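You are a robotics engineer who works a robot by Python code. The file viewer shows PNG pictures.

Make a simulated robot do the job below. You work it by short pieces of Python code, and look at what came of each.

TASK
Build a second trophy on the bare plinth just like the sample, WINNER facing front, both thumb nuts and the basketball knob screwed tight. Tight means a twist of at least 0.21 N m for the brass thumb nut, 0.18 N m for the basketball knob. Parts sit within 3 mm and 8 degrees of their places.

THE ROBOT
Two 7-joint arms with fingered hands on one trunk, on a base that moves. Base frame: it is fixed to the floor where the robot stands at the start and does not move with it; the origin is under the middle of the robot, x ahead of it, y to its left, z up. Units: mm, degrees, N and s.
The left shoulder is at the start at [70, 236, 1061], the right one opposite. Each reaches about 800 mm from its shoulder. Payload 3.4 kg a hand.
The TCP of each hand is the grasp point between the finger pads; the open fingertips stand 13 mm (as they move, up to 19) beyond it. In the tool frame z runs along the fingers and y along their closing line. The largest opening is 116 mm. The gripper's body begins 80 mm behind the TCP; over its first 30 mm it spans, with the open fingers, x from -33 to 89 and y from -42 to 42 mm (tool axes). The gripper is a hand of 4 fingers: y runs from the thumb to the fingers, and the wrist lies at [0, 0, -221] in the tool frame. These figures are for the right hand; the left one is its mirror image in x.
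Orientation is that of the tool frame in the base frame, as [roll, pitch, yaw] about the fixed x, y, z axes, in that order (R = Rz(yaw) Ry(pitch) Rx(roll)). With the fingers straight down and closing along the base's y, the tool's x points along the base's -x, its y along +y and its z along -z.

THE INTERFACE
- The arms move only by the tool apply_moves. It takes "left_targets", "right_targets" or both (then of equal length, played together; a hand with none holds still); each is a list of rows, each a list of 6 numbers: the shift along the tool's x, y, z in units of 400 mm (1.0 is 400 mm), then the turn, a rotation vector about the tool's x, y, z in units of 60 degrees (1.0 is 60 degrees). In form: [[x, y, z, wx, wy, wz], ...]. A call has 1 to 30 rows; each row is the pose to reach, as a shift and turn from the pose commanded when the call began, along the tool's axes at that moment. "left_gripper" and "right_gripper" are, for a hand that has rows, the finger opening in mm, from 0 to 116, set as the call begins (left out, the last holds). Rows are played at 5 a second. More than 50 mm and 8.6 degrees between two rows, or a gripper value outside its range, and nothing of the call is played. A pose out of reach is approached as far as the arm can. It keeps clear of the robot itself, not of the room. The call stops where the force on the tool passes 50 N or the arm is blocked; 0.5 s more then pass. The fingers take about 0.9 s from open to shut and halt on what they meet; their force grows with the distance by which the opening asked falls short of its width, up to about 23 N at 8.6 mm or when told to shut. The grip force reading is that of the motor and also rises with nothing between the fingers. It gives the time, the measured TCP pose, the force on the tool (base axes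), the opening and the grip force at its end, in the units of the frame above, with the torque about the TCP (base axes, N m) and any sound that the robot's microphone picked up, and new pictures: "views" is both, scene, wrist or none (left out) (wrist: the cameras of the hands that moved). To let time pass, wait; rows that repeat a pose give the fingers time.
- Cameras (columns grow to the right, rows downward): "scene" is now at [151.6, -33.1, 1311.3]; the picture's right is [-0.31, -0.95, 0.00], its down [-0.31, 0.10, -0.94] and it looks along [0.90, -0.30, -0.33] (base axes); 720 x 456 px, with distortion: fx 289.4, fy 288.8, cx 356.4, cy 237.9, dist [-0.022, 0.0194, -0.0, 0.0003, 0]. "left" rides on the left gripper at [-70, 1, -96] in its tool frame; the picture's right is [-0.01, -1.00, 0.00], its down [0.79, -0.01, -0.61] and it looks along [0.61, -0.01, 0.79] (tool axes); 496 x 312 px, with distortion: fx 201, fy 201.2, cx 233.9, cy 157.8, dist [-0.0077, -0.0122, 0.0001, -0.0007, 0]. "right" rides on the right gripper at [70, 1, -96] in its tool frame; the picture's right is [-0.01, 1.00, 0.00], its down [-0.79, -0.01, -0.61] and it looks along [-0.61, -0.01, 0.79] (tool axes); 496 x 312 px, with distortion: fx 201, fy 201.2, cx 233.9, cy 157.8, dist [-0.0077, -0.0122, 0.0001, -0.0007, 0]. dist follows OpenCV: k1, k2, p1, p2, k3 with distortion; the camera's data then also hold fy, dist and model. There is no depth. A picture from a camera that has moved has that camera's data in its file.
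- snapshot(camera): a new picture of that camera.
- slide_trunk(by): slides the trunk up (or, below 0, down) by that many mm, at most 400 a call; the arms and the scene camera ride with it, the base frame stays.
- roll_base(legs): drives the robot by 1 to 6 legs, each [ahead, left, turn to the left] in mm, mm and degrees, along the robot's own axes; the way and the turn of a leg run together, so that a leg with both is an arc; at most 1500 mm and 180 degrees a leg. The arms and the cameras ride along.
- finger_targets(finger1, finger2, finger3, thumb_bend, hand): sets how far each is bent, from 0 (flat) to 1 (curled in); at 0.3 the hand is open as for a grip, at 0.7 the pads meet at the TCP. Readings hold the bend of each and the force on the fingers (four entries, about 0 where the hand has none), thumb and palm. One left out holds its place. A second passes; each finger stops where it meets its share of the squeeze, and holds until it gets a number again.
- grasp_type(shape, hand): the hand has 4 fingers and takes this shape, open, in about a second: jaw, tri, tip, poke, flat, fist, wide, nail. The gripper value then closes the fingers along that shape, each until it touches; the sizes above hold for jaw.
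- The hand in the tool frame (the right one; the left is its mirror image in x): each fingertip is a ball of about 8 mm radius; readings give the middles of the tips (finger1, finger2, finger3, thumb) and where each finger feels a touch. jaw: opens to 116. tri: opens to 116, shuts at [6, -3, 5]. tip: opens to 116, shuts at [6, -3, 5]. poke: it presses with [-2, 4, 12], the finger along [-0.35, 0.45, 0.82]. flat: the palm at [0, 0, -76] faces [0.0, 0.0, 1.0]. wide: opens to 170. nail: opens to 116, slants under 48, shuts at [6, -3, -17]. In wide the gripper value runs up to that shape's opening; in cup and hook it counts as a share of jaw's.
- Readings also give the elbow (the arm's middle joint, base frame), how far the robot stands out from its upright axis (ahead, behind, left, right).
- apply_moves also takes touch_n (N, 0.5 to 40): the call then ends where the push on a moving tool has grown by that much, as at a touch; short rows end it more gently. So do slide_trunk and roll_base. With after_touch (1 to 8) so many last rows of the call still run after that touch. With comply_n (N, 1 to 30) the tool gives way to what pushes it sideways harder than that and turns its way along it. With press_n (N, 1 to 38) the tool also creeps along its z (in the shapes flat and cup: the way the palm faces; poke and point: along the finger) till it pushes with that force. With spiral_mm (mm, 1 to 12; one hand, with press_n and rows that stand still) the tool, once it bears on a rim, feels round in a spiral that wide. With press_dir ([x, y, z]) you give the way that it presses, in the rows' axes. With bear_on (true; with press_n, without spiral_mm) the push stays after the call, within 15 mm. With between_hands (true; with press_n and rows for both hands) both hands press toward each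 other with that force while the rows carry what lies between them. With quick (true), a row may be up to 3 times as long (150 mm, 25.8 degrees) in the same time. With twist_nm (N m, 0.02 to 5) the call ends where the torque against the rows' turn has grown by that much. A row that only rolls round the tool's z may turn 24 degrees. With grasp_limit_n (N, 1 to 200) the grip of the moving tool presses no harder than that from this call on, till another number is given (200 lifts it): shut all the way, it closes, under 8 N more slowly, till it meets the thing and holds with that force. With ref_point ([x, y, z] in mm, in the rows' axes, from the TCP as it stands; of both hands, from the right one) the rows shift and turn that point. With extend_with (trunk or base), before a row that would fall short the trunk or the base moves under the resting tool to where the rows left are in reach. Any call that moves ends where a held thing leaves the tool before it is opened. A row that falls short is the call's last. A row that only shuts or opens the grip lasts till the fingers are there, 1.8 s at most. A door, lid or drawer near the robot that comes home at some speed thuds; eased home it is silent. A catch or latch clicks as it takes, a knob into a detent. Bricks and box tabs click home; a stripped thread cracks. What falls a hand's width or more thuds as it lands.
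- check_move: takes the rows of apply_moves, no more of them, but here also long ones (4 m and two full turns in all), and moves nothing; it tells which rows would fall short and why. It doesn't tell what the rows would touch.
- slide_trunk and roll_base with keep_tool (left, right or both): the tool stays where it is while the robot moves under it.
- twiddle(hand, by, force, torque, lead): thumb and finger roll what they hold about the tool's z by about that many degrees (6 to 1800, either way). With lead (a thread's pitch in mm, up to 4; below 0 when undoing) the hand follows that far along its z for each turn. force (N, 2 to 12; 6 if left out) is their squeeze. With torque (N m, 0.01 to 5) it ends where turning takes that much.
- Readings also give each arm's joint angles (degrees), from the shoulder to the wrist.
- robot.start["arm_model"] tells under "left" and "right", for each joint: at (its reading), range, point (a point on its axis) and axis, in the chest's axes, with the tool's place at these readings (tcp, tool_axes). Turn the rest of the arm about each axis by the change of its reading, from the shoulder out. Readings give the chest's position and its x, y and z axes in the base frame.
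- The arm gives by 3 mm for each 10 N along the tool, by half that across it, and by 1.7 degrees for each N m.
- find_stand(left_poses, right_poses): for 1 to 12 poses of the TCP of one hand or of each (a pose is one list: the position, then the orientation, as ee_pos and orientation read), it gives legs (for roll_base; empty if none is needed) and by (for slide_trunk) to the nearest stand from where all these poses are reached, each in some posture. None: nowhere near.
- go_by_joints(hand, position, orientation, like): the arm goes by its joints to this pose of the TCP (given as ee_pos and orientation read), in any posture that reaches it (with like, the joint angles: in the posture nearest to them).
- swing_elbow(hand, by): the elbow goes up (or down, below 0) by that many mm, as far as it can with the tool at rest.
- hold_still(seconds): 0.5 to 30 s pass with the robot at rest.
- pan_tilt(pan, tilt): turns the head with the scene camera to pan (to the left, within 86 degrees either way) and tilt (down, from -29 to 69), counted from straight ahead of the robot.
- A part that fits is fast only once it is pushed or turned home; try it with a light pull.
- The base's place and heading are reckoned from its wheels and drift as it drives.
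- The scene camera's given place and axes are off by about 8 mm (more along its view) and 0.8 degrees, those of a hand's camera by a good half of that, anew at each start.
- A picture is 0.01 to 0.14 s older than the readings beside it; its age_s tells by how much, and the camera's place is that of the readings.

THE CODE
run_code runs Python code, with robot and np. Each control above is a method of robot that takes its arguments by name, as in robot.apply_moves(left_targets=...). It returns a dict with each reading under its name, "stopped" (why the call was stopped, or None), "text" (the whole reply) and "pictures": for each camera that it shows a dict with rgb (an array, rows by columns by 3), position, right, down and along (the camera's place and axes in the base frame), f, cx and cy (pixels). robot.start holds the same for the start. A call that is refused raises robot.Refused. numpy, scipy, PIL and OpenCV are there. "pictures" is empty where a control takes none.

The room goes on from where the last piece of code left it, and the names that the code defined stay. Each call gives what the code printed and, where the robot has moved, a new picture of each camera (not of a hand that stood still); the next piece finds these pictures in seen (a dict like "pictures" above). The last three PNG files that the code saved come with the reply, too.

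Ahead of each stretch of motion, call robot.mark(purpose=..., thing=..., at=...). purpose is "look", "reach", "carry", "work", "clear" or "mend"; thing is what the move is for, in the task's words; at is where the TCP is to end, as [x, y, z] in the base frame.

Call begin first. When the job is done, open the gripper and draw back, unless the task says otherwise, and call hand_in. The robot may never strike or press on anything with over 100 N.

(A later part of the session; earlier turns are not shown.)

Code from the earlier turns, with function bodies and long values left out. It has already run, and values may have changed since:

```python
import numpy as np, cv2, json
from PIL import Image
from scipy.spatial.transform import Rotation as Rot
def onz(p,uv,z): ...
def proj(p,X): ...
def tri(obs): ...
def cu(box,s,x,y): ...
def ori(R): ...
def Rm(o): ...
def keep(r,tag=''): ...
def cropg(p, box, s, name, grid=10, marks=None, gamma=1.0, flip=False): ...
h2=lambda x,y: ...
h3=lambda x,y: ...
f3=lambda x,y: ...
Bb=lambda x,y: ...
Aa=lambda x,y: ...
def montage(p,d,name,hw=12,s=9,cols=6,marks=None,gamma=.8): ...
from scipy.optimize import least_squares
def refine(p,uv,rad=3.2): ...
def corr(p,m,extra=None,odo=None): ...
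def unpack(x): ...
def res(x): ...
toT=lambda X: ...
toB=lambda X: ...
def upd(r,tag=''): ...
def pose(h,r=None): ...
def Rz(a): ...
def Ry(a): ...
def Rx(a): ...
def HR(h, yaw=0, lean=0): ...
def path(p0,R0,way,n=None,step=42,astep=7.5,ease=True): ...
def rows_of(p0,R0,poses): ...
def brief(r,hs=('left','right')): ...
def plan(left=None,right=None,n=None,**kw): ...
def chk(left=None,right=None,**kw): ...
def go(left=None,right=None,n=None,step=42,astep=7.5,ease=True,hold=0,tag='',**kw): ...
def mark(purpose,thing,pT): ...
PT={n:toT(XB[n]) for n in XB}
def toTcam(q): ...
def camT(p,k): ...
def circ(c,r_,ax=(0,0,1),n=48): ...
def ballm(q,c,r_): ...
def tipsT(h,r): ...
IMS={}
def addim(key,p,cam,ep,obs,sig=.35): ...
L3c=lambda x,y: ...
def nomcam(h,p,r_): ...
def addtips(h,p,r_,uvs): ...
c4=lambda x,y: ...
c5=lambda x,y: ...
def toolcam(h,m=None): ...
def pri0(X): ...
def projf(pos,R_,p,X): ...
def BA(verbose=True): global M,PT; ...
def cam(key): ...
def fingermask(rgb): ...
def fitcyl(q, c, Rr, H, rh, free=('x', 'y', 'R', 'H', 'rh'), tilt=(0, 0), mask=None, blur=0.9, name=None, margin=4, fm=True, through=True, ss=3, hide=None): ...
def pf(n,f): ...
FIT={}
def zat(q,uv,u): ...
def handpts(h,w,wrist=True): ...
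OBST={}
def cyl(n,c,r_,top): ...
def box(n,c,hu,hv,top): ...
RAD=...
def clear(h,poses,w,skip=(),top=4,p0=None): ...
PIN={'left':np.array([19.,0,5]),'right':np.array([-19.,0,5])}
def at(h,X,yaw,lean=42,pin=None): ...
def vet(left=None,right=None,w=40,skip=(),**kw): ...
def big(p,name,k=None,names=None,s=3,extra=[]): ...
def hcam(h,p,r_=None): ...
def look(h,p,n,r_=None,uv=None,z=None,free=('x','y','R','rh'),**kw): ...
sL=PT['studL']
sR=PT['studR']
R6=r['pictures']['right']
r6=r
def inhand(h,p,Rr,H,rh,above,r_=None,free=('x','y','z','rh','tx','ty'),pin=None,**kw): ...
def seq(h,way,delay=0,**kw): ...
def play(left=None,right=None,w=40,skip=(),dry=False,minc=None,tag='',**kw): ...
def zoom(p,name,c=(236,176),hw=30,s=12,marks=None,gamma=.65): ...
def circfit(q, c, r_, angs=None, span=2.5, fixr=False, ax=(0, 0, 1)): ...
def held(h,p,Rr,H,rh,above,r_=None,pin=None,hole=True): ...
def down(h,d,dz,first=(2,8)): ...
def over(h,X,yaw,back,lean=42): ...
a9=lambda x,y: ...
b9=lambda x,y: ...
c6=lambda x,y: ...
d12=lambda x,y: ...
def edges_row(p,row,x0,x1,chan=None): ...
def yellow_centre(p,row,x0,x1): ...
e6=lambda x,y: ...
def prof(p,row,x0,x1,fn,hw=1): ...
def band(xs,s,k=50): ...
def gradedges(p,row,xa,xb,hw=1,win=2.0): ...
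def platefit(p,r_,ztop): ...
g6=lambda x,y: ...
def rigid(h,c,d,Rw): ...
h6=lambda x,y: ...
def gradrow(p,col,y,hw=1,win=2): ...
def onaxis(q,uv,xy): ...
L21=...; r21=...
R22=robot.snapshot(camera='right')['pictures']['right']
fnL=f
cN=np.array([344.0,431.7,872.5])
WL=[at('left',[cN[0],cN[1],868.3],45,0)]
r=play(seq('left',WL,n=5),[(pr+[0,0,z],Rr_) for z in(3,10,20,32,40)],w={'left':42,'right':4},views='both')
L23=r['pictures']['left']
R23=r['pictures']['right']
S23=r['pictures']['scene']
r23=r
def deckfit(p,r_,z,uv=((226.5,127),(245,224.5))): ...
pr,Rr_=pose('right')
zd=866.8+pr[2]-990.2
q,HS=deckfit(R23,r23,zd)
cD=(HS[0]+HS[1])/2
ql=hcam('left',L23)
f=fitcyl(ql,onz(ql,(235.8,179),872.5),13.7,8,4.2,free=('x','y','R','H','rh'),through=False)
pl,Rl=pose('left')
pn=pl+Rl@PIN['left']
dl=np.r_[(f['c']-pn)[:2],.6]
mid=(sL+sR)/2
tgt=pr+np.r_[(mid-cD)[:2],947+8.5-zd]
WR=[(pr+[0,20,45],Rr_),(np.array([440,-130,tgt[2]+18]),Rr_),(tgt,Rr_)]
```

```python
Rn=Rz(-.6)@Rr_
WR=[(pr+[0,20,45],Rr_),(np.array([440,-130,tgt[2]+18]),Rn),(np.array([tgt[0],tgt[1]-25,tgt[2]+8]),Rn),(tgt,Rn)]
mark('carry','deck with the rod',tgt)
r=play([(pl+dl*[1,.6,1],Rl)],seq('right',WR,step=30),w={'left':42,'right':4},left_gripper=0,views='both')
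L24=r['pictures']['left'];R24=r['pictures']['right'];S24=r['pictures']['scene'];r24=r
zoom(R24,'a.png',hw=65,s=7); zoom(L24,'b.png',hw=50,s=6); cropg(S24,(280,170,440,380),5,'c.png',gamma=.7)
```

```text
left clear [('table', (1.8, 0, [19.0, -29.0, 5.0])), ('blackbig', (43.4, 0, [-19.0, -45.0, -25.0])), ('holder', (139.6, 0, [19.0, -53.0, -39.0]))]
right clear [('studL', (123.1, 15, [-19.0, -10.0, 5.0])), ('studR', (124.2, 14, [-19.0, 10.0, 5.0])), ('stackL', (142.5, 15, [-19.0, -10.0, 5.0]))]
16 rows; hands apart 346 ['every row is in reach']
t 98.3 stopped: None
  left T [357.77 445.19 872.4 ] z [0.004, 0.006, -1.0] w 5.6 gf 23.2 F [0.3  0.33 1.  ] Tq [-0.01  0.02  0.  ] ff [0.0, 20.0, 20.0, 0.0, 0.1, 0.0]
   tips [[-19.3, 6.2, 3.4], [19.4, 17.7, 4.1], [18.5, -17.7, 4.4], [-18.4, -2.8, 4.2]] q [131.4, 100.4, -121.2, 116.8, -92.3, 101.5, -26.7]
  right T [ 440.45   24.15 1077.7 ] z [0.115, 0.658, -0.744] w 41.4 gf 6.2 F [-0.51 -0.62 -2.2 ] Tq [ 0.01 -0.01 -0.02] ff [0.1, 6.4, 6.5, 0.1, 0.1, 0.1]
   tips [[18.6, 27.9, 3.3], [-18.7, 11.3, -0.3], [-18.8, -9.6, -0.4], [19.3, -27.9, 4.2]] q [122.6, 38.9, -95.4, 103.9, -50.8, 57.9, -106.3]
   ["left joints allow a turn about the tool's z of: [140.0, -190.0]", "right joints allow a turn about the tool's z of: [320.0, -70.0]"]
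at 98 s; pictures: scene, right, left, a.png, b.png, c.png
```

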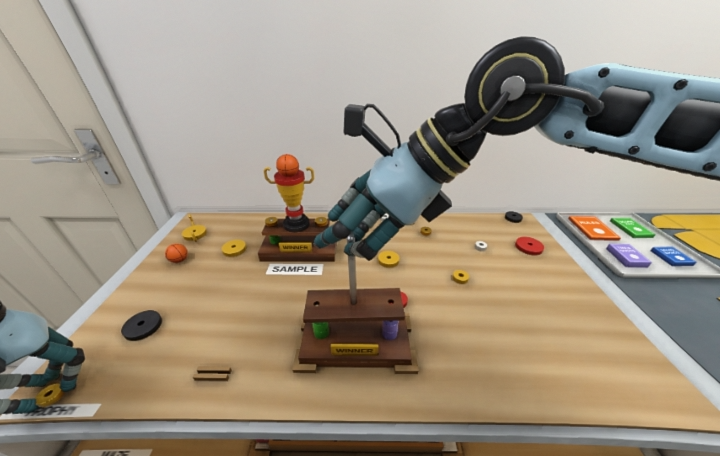

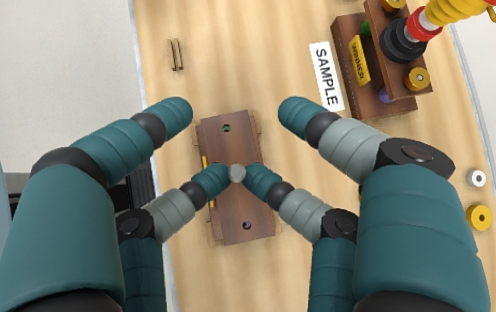

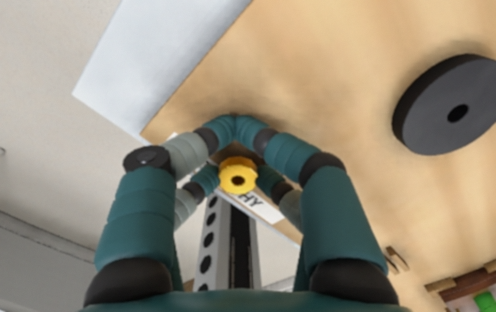

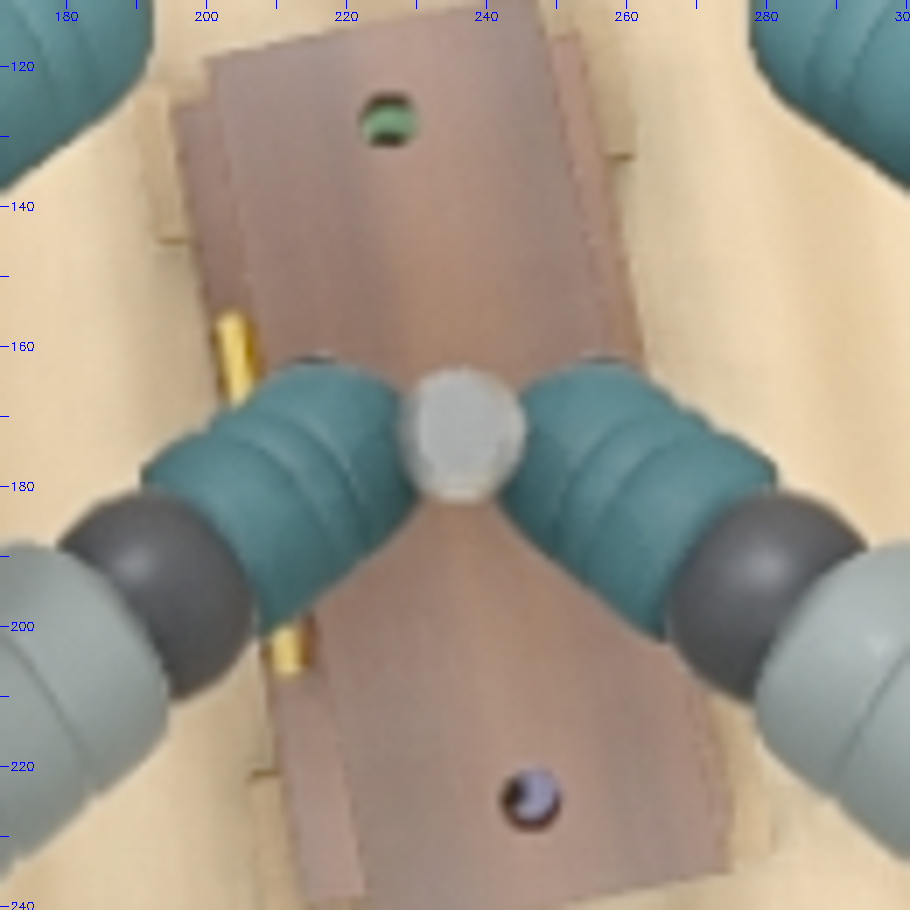

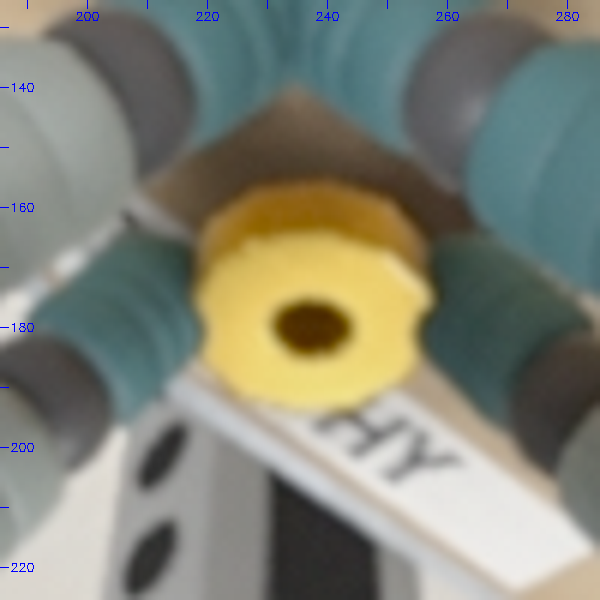

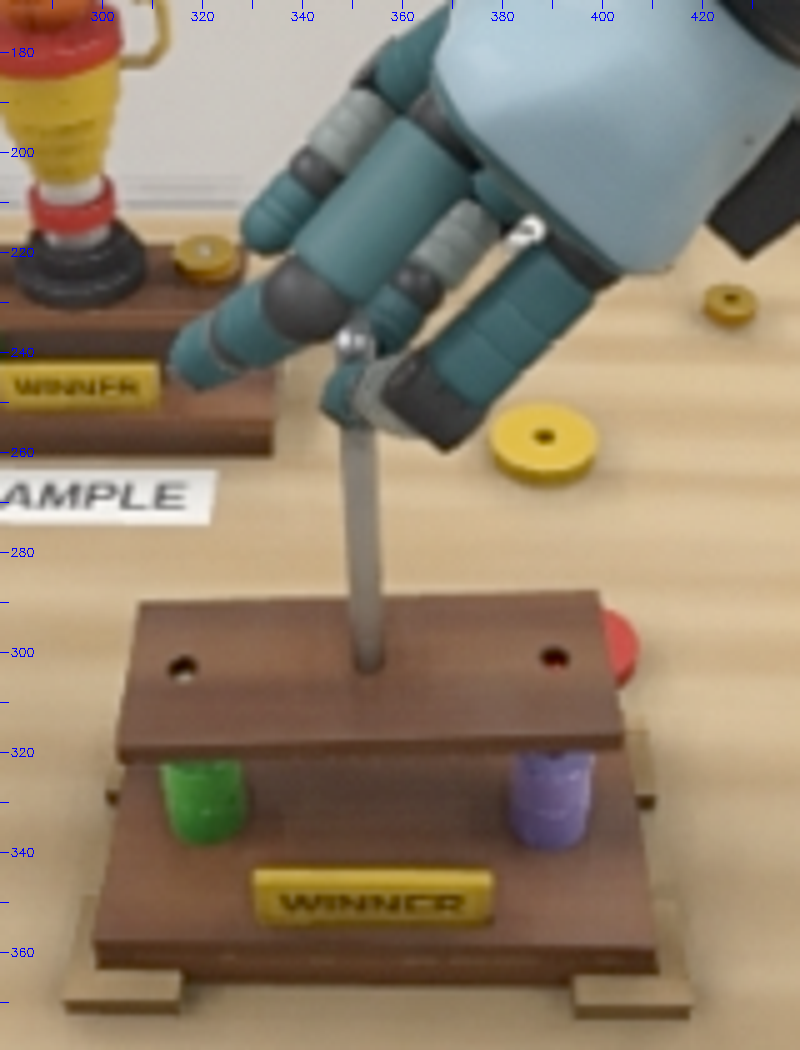

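```python
qR=hcam('right',R24); qS=camT(S24,'S')
mk=[proj(qR,PT[n]) for n in('plFL','plBL','plFR','plBR','studL','studR')]
cropg(R24,(185,100,295,255),8,'a.png',marks=mk,gamma=.9)
mk=[proj(qS,PT[n]) for n in('plFL','plBL','plFR','plBR','studL','studR')]
cropg(S24,(290,280,420,370),10,'b.png',marks=mk,gamma=.7)
cropg(R24,(300,0,496,130),7,'c.png',gamma=.8)
```

```text
at 98 s; pictures: a.png, b.png, c.png
```

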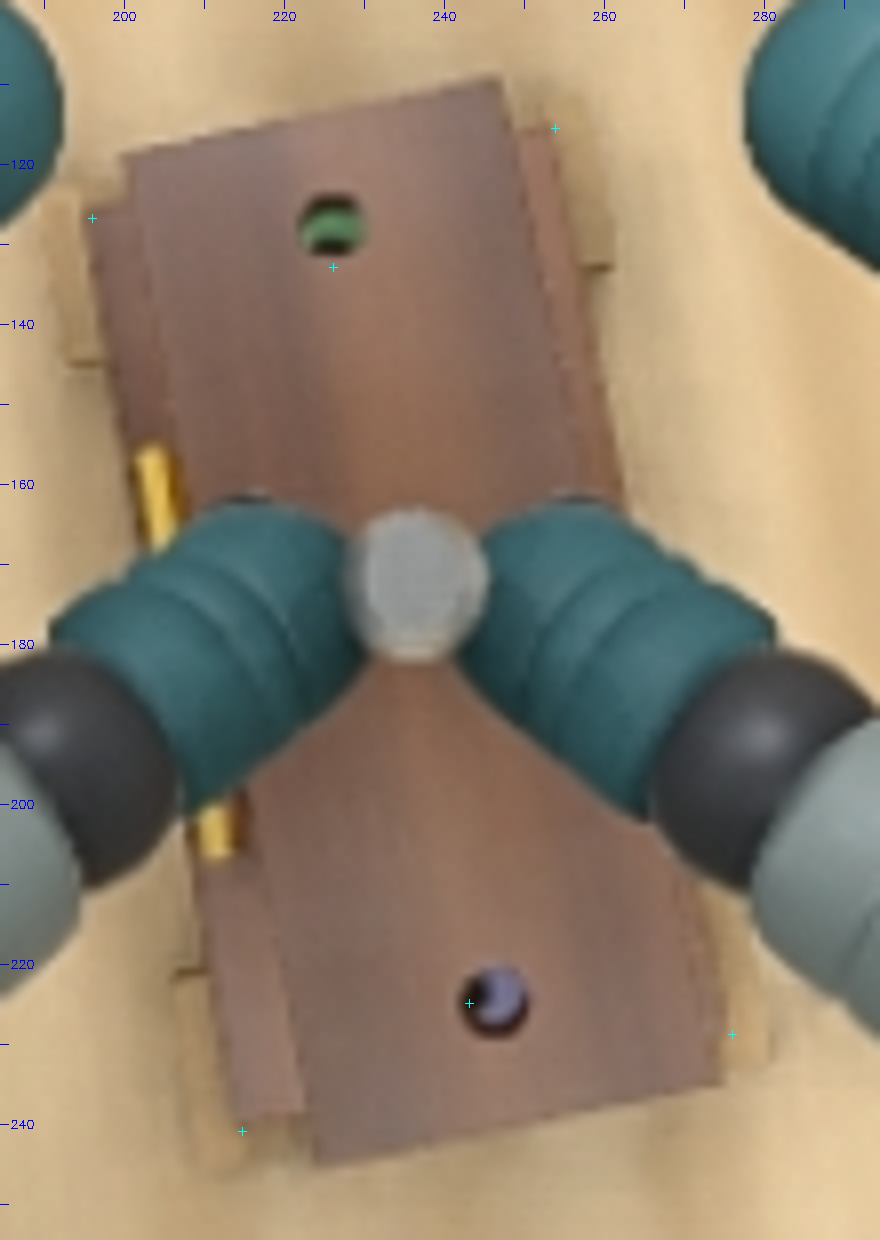

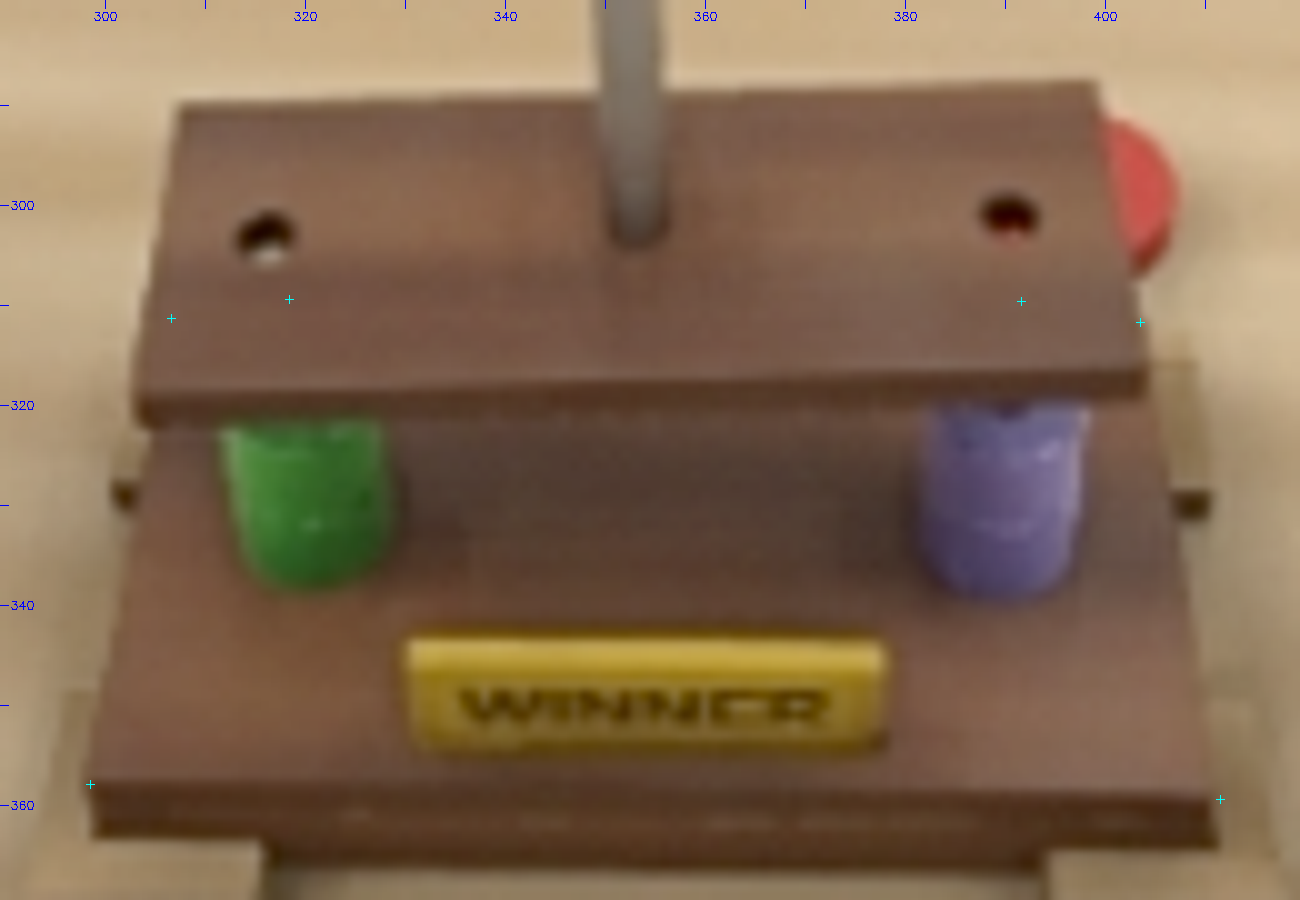

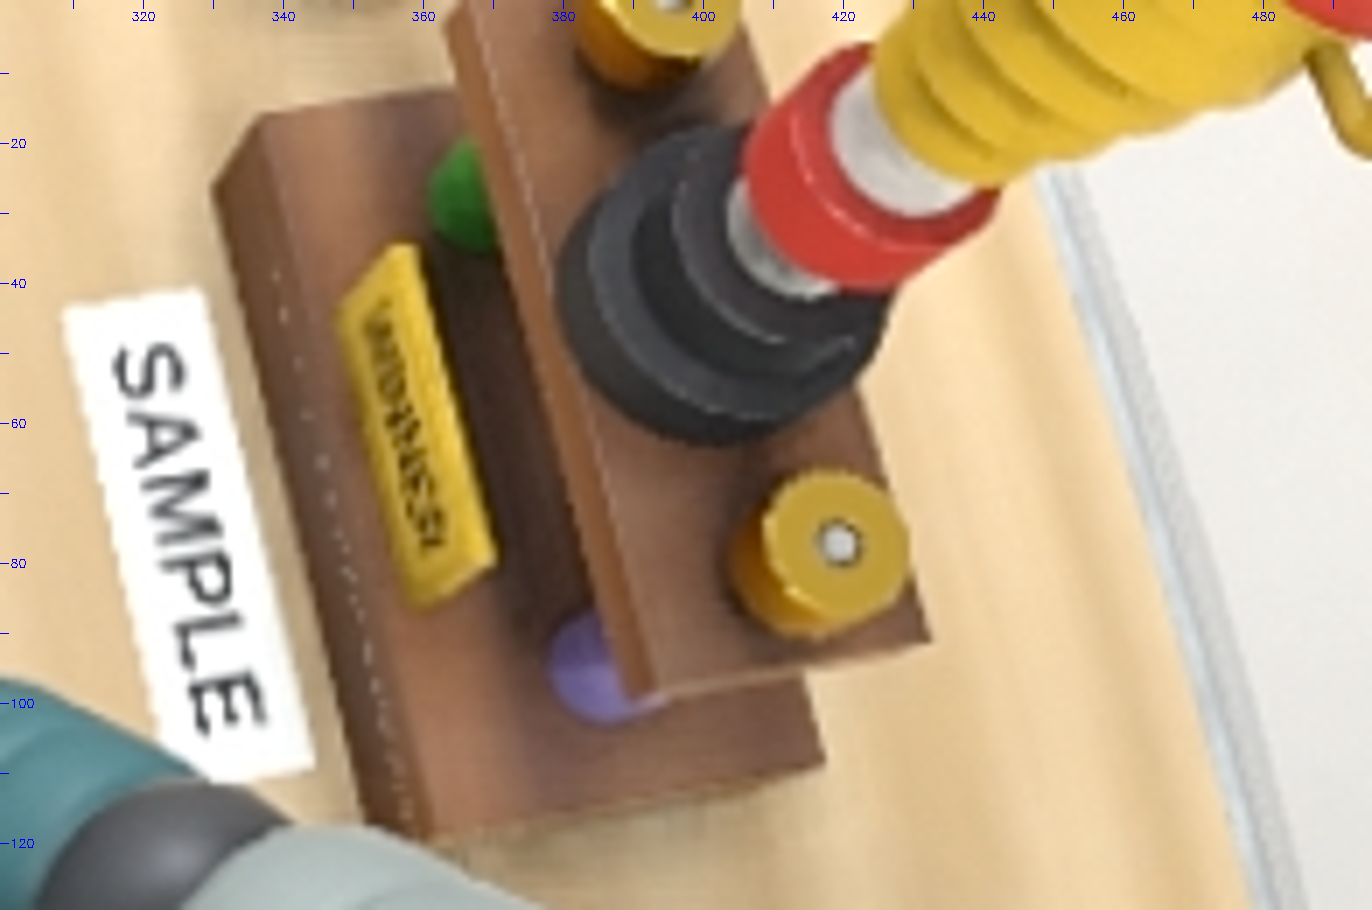

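```python
a8=lambda x,y:cu((185,100),8,x,y); s10=lambda x,y:cu((290,280),10,x,y)
DM=dict(hL=[0,55.05,0],hR=[0,-55.05,0],FL=[-28,71.5,0],BL=[28,71.5,0],FR=[-28,-71.5,0],BR=[28,-71.5,0],rod=[0,0,133])
def deckpose(views,x0):
    def rs(x):
        Rd=Rot.from_rotvec(np.radians(x[3:6])).as_matrix(); out=[]
        for i,(q,st,dk) in enumerate(views):
            e=x[6+6*i:12+6*i]; qq=corr(q,np.zeros(6),e); out.append(e/[1.2,1.2,1.2,.2,.2,.2])
            for n,u in st.items(): out.append((proj(qq,PT[n])[0]-u)/.35)
            for n,u in dk.items(): out.append((proj(qq,x[:3]+Rd@DM[n])[0]-u)/(.25 if n[0]=='h' else .45))
        return np.concatenate(out)
    s=least_squares(rs,np.r_[x0,np.zeros(3+6*len(views))],loss='soft_l1'); x=s.x; Rd=Rot.from_rotvec(np.radians(x[3:6])).as_matrix()
    print('deck',x[:6],'rms',np.sqrt(np.mean(s.fun**2)),'cams',x[6:])
    for n,st in(('hL',sL),('hR',sR)): b=x[:3]+Rd@(np.array(DM[n])+[0,0,-8.5]); print(n,'bottom',b,'stud - hole',st-b)
    return x
qS_=camT(S24,'S')
st=dict(plFL=s10(90,782),plFR=s10(1217,795))
for n in('yel','yelsm','yelL','blackbig','white2'):
    st[n]=fitcyl(qS_,PT[n],RAD[n],10.3,5.2,free=('x','y'),through=False)['uv']
xd=deckpose([(qR,dict(plFL=a8(84,210),plBL=a8(551,127),plFR=a8(240,1119)),dict(hL=a8(331,226),hR=a8(494,1002),FL=a8(120,155),BL=a8(499,75),FR=a8(315,1166),BR=a8(725,1083),rod=a8(415,582))),
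 (qS_,st,dict(hL=s10(266,237),hR=s10(1008,217),BL=s10(179,103),BR=s10(1097,80),FL=s10(133,398),FR=s10(1150,366)))],[438,10,954])
print(sL,sR,[PT[n] for n in('plFL','plBL','plFR','plBR')])
```

```text
deck [439.03   9.67 953.67  -1.18   0.     1.49] rms 0.5888127042986498 cams [-0.05 -0.4  -0.24 -0.17 -0.08 -0.02 -0.18 -0.55  0.04  0.04 -0.01  0.04]
hL bottom [437.6   64.51 944.04] stud - hole [-1.31 -2.08 -3.69]
hR bottom [440.46 -45.53 946.31] stud - hole [-3.7  -2.06 -5.95]
[436.29  62.43 940.35] [436.76 -47.59 940.36] [array([392.73,  92.38, 880.76]), array([481.87,  93.55, 880.76]), array([391.98, -77.59, 880.69]), array([482.36, -76.41, 880.73])]
at 98 s; pictures: none, as the robot has not moved
```

```python
tg=rigid('right',xd[:3],[436.9-xd[0],7.8-xd[1],-2.8],Rz(-1.35)@Rx(1.18))
mark('carry','deck with the rod',tg[0])
r=play(None,seq('right',[tg],n=3),w={'left':16,'right':4},views='both')
R25=r['pictures']['right'];S25=r['pictures']['scene'];r25=r
qR=hcam('right',R25); qS=camT(S25,'S')
cropg(R25,(185,100,295,255),8,'a.png',gamma=.8); cropg(S25,(290,280,420,370),10,'b.png',gamma=.7)
Image.fromarray(np.hstack([zoom(R25,None,(226,128),10,30,gamma=.5),zoom(R25,None,(246,225),10,30,gamma=.5)])).save('c.png')
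```

```text
right clear [('studL', (119.5, 2, [-19.0, -10.0, 5.0])), ('studR', (121.1, 2, [-19.0, 10.0, 5.0])), ('stackL', (138.8, 2, [-19.0, -10.0, 5.0]))]
3 rows; hands apart 343 ['every row is in reach']
t 99.3 stopped: None
  right T [ 439.38   17.96 1075.2 ] z [0.132, 0.669, -0.731] w 41.4 gf 7.0 F [ 0.5  -1.31 -0.8 ] Tq [ 0.03 -0.04  0.02] ff [0.0, 6.5, 6.6, 0.0, 0.1, 0.1]
   tips [[18.6, 27.9, 3.3], [-18.7, 11.3, -0.3], [-18.8, -9.6, -0.4], [19.3, -27.9, 4.2]] q [122.5, 41.0, -95.7, 106.1, -51.5, 56.4, -104.9]
   ["right joints allow a turn about the tool's z of: [320.0, -70.0]"]
at 99 s; pictures: scene, right, a.png, b.png, c.png
```

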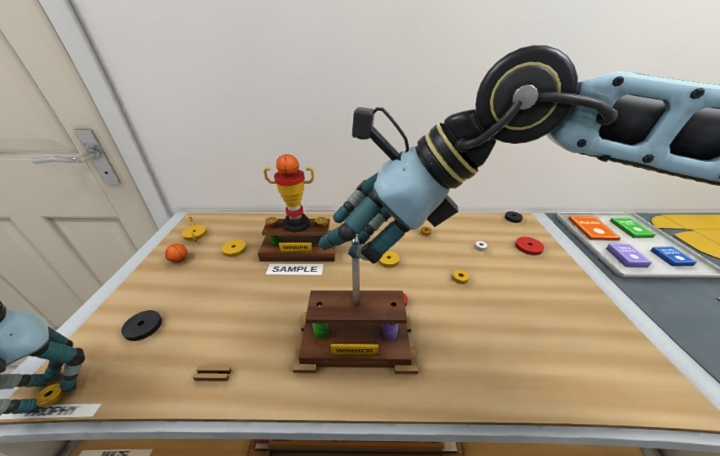

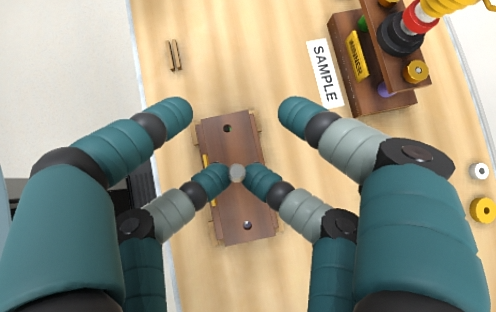

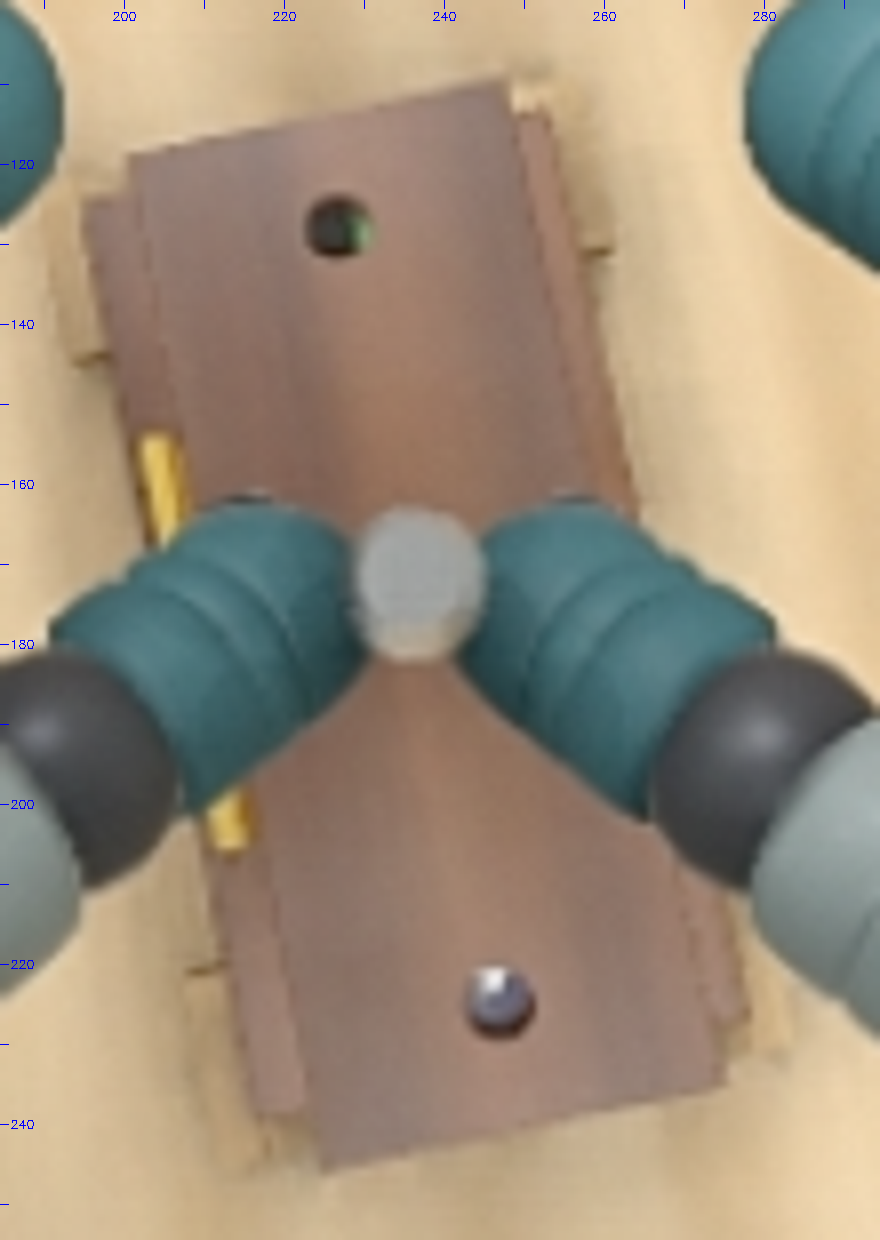

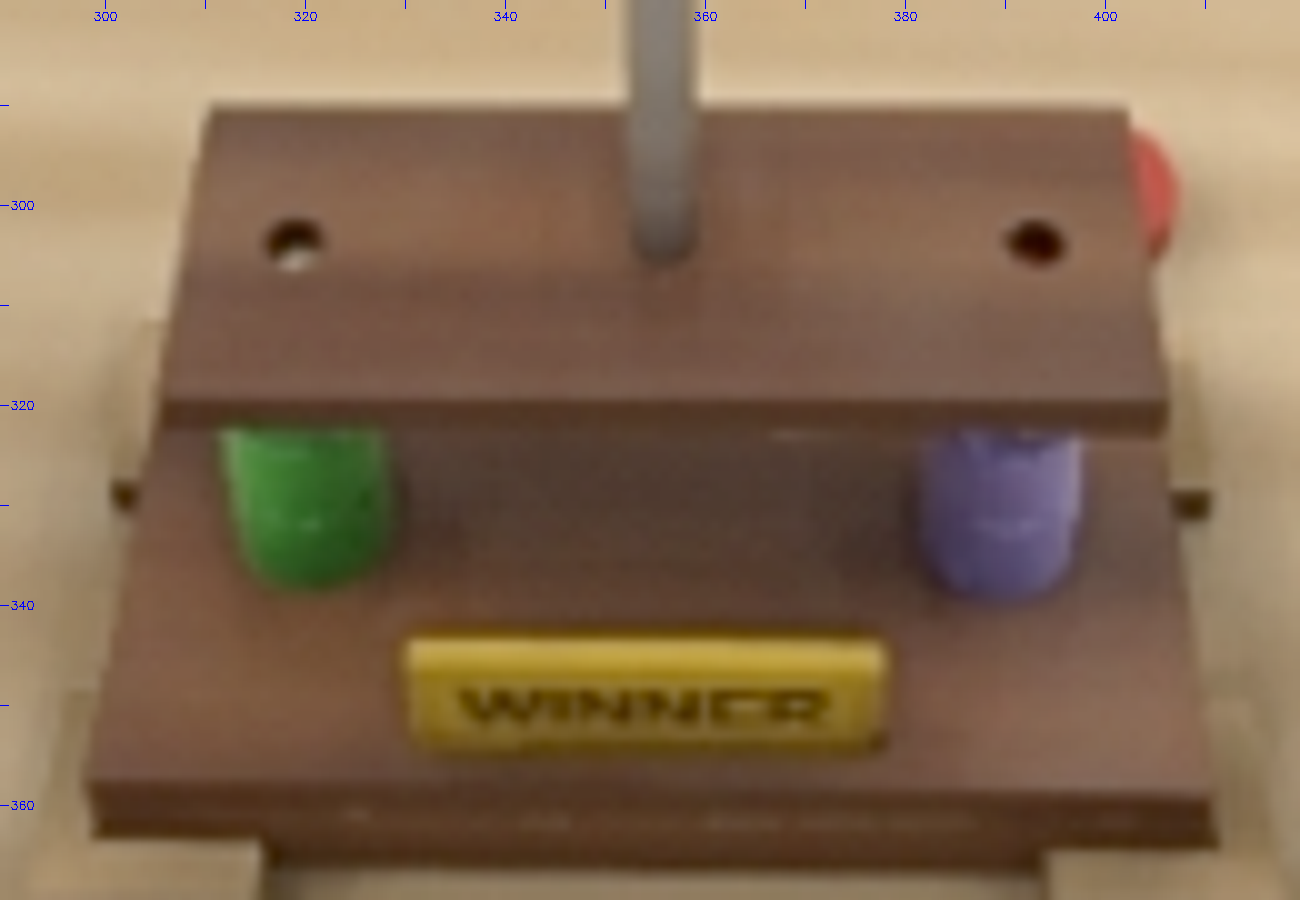

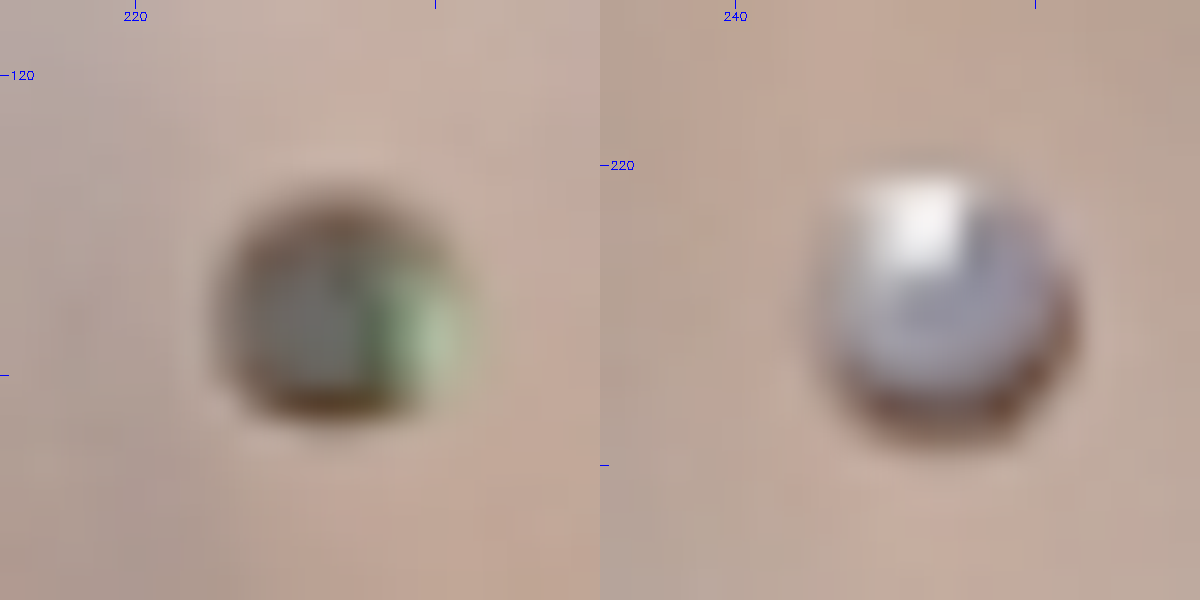

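```python
xd=deckpose([(qR,dict(plFL=a8(80,198),plBL=a8(550,110),plFR=a8(259,1118),plBR=a8(752,1019)),dict(hL=a8(338,226),hR=a8(500,1002),FL=a8(126,155),BL=a8(505,76),FR=a8(321,1173),BR=a8(729,1083),rod=a8(414,582))),
 (qS,st,dict(hL=s10(295,243),hR=s10(1036,243),BL=s10(209,104),BR=s10(1130,108),FL=s10(162,400),FR=s10(1171,402)))],[438,7,951])
qq=corr(qR,np.zeros(6),xd[6:12]); print(onz(qq,(225.8,128.2),940.3),onz(qq,(245.5,221.3),940.3))
```

```text
deck [438.02   5.77 951.02  -0.13  -0.26   0.14] rms 0.7849958347017905 cams [-0.15 -0.51 -0.52 -0.13 -0.04  0.21 -0.33 -0.24 -0.09  0.03 -0.02  0.02]
hL bottom [437.93  60.8  942.4 ] stud - hole [-1.63  1.64 -2.04]
hR bottom [438.19 -49.3  942.65] stud - hole [-1.43  1.71 -2.29]
[436.66  63.28 940.3 ] [437.3  -47.48 940.3 ]
at 99 s; pictures: none, as the robot has not moved
```

```python
pr,Rr_=pose('right')
Sq=[(pr+[-1.1,2.0,-z],Rr_) for z in(.2,.8,3,6,11,17,22,25.5)]
mark('carry','deck with the rod',Sq[-1][0])
r=play(None,Sq,w={'left':16,'right':4},touch_n=3,views='both')
R26=r['pictures']['right'];S26=r['pictures']['scene'];r26=r
cropg(R26,(185,100,295,255),6,'a.png',gamma=.8); cropg(S26,(290,270,420,370),9,'b.png',gamma=.7)
```

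```text
right clear [('studL', (96.2, 7, [-19.0, -10.0, 5.0])), ('studR', (98.4, 7, [-19.0, 10.0, 5.0])), ('stackL', (114.5, 7, [-19.0, -10.0, 5.0]))]
8 rows; hands apart 346 ['every row is in reach']
t 101.4 stopped: None
  right T [ 436.93   19.06 1050.3 ] z [0.133, 0.669, -0.731] w 41.4 gf 6.9 F [ 0.22 -0.02  0.9 ] Tq [-0.02 -0.03  0.02] ff [0.1, 6.8, 6.9, 0.1, 0.0, 0.0]
   tips [[18.6, 27.9, 3.3], [-18.7, 11.3, -0.3], [-18.8, -9.6, -0.4], [19.3, -27.9, 4.2]] q [120.6, 41.9, -97.1, 109.2, -54.3, 53.4, -104.1]
   ["right joints allow a turn about the tool's z of: [320.0, -70.0]"]
at 101 s; pictures: scene, right, a.png, b.png
```

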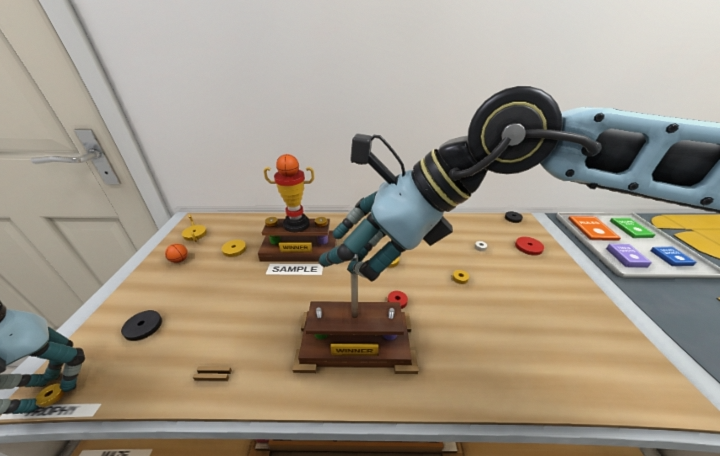

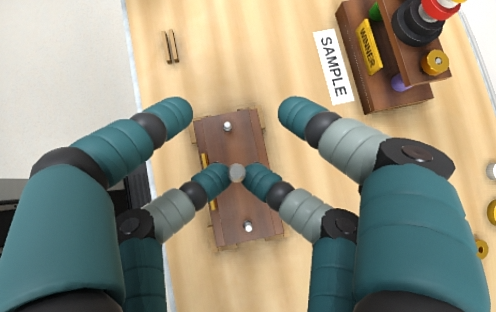

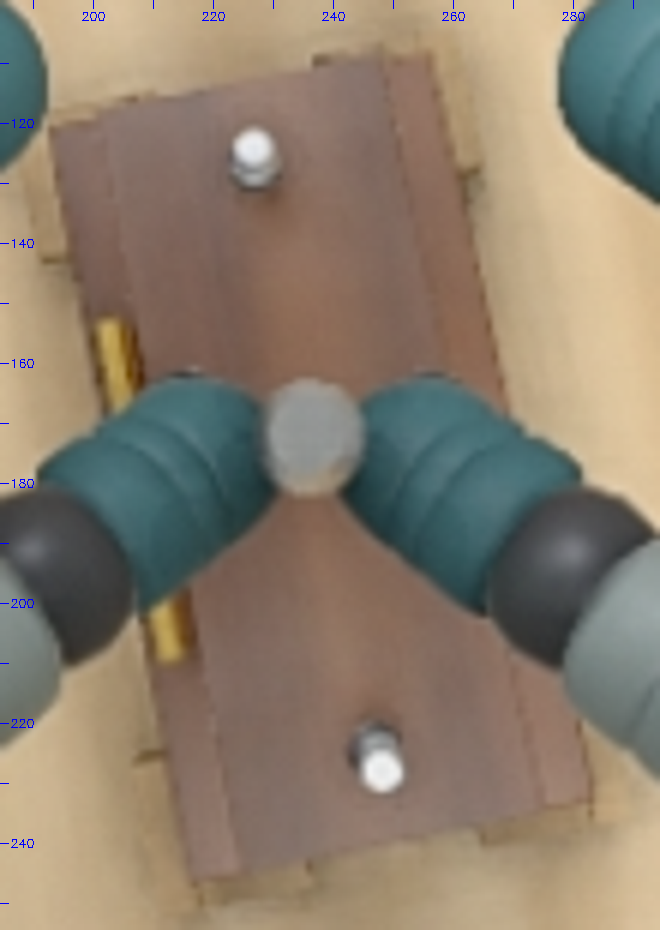

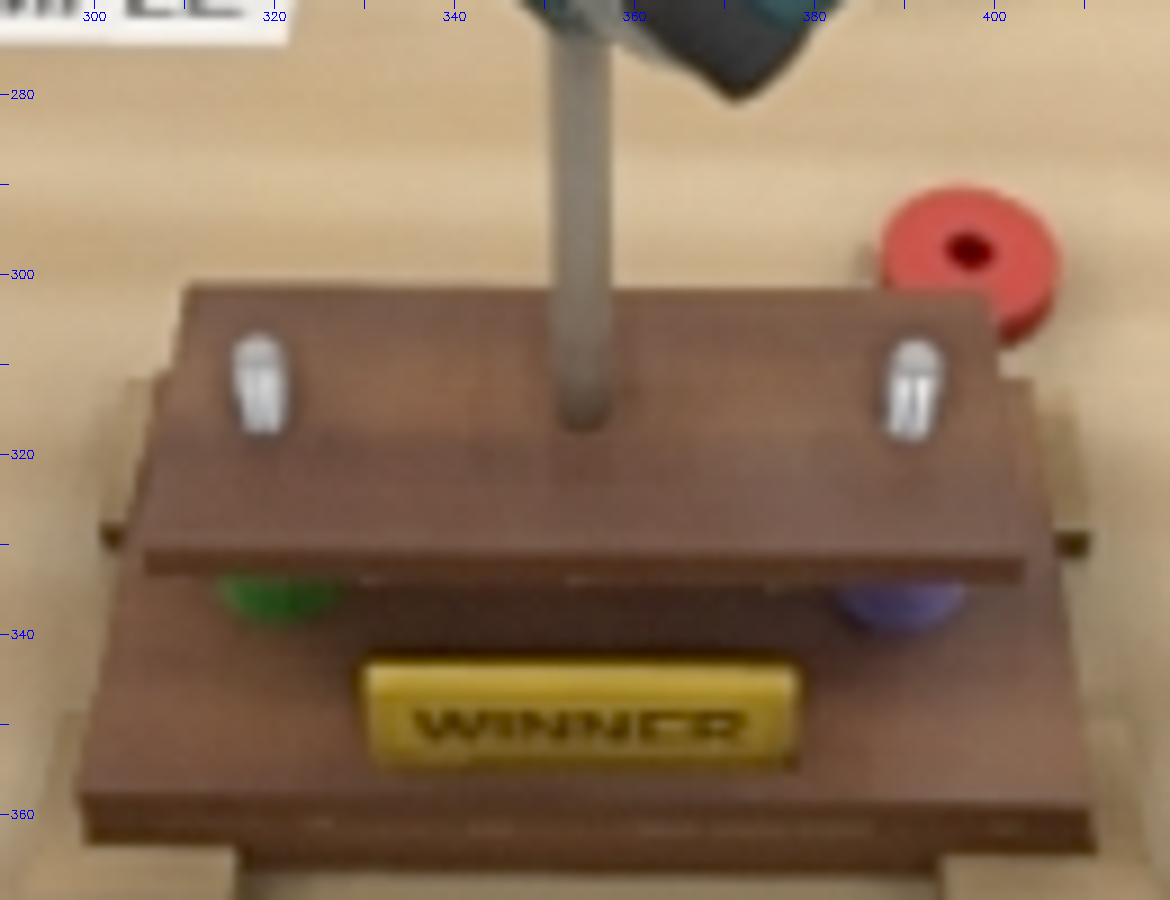

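```python
Image.fromarray(np.hstack([zoom(R24,None,(419,77),22,14,gamma=.9),zoom(R26,None,(436,62),22,14,gamma=.9)])).save('a.png')
u21=fnL['uv']; u23=fitcyl(ql,onz(ql,(235.8,179),872.5),13.7,8,4.2,free=('x','y','R','H','rh'),through=False)['uv']
print(tri([(hcam('left',L21,r21),u21),(hcam('left',L23,r23),u23),(cam('S2'),FIT['S2','nutL']['uv']),(cam('L3'),IMS['L3']['obs']['nutL']),(cam('S1'),IMS['S1']['obs']['nutL'])]))
q6=hcam('right',R6,r6); f=fitcyl(q6,PT['nutR'],13.7,8,4.2,free=('x','y','R','H','rh'),through=False); pf('nutR',f)
print(tri([(q6,f['uv']),(cam('S2'),FIT['S2','nutR']['uv']),(cam('R2'),FIT['R2','nutR']['uv'])]))
for n in('whiteF','yelF','white2','redlid'):
    f=fitcyl(q6,PT[n],RAD[n],10,5.2,free=('x','y','R','H','rh'),through=False); pf(n,f); print('   ',tri([(q6,f['uv']),(cam('S2'),IMS['S2']['obs'][n]),(cam('R2'),IMS['R2']['obs'][n])])[0])
cropg(R6,(40,15,150,80),10,'b.png')
q=hcam('right',R26); 
for u in[(253,146),(381,771)]: print(circfit(q,onz(q,cu((185,100),6,*u),940.3),3,span=1.2))
```

```text
(array([344.28, 432.93, 872.08]), [array([-0.5, -1.2]), array([-0.2, -0.2]), array([ 0.1, -0.3]), array([0.5, 0.7]), array([0.1, 0.1])])
nutR c [ 751.23 -162.27  871.23] R 13.74 H 7.77 rh 3.86 tx 0.00 ty 0.00 b 0.52 rms 7.20
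(array([ 748.94, -164.05,  874.2 ]), [array([ 0.6, -0.2]), array([ 0.1, -0. ]), array([0.5, 0. ])])
whiteF c [819.98 -63.78 868.33] R 13.49 H 10.55 rh 5.07 tx 0.00 ty 0.00 b 0.38 rms 6.24
    [817.75 -66.41 871.26]
yelF c [ 809.65 -125.51  868.85] R 20.16 H 10.04 rh 5.20 tx 0.00 ty 0.00 b 0.59 rms 7.35
    [ 807.63 -127.42  871.26]
white2 c [ 694.31 -283.22  868.67] R 13.47 H 7.57 rh 4.96 tx 0.00 ty 0.00 b 0.33 rms 4.13
    [ 693.05 -284.04  870.91]
redlid c [ 696.6  -398.75  868.84] R 29.88 H 9.60 rh 5.30 tx 0.00 ty 0.00 b 0.60 rms 6.03
    [ 695.98 -399.65  869.94]
(array([436.48,  63.43, 940.3 ]), np.float64(3.0283019814852454), 0.09570715397585605)
(array([436.23, -47.26, 940.3 ]), np.float64(3.250684285477774), 0.1167630172215406)
at 101 s; pictures: a.png, b.png
```

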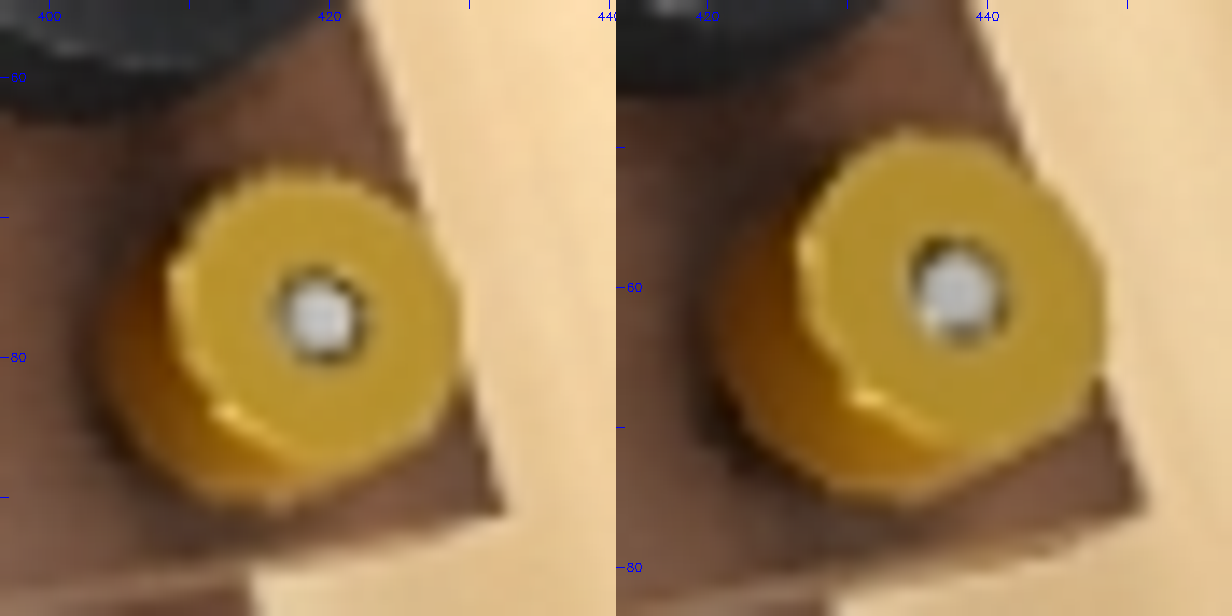

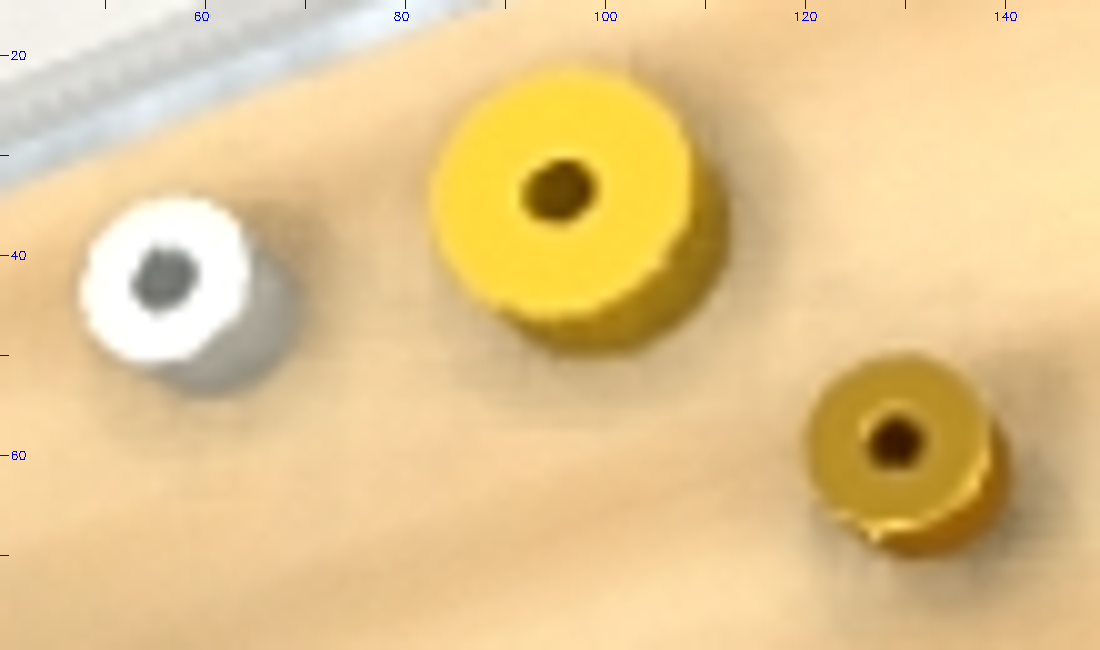

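```python
RC=np.array([436.6,7.8,1059.]); sL=np.array([436.5,62.8,940.3]); sR=np.array([436.7,-47.3,940.3])
cyl('rod',RC,4.9,1059); box('deck',RC,28,71.5,925.5); cyl('studL',sL,4,940.3); cyl('studR',sR,4,940.3)
pl,Rl=pose('left');pr,Rr_=pose('right')
ql=hcam('left',L24,r24); p24,R24_=pose('left',r24)
f=fitcyl(ql,onz(ql,(237.5,180),872.1),13.7,8.5,4.2,free=('x','y'),through=False); pf('held nut',f)
NT={'left':R24_.T@(f['c']-p24)}; print('nut top in tool',NT['left'])
WR=[(pr+[0,0,42],Rr_),(pr+[5,-60,60],Rr_),(np.array([490,-190,1100.]),HR('right',10,20)),(np.array([540,-215,1040.]),HR('right',-85,0))]
WL=[(pl+[0,0,35],Rl),at('left',[400,290,965],85,0),at('left',[430,130,975],135,0),at('left',[sL[0],sL[1],969],148,0,pin=NT['left'])]
play(seq('left',WL,6,step=40,astep=7.8),seq('right',WR,1,astep=7.8),w={'left':20,'right':40},dry=True)
```

```text
held nut c [344.64 431.78 872.1 ] R 13.70 H 8.50 rh 4.20 tx 0.00 ty 0.00 b 1.16 rms 12.37
nut top in tool [18.77 -0.18  0.17]
left clear [('table', (1.0, 0, [19.0, -18.0, 5.0])), ('rod', (10.1, 21, [19.0, 45.0, -46.0])), ('studL', (18.6, 21, [19.0, 18.0, 5.0]))]
right clear [('rod', (12.8, 1, [-19.0, 28.0, 5.0])), ('studR', (98.7, 0, [-19.0, 28.0, 5.0])), ('studL', (99.0, 0, [-19.0, -28.0, 5.0]))]
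27 rows; hands apart 184 ['every row is in reach']
at 101 s; pictures: scene
```

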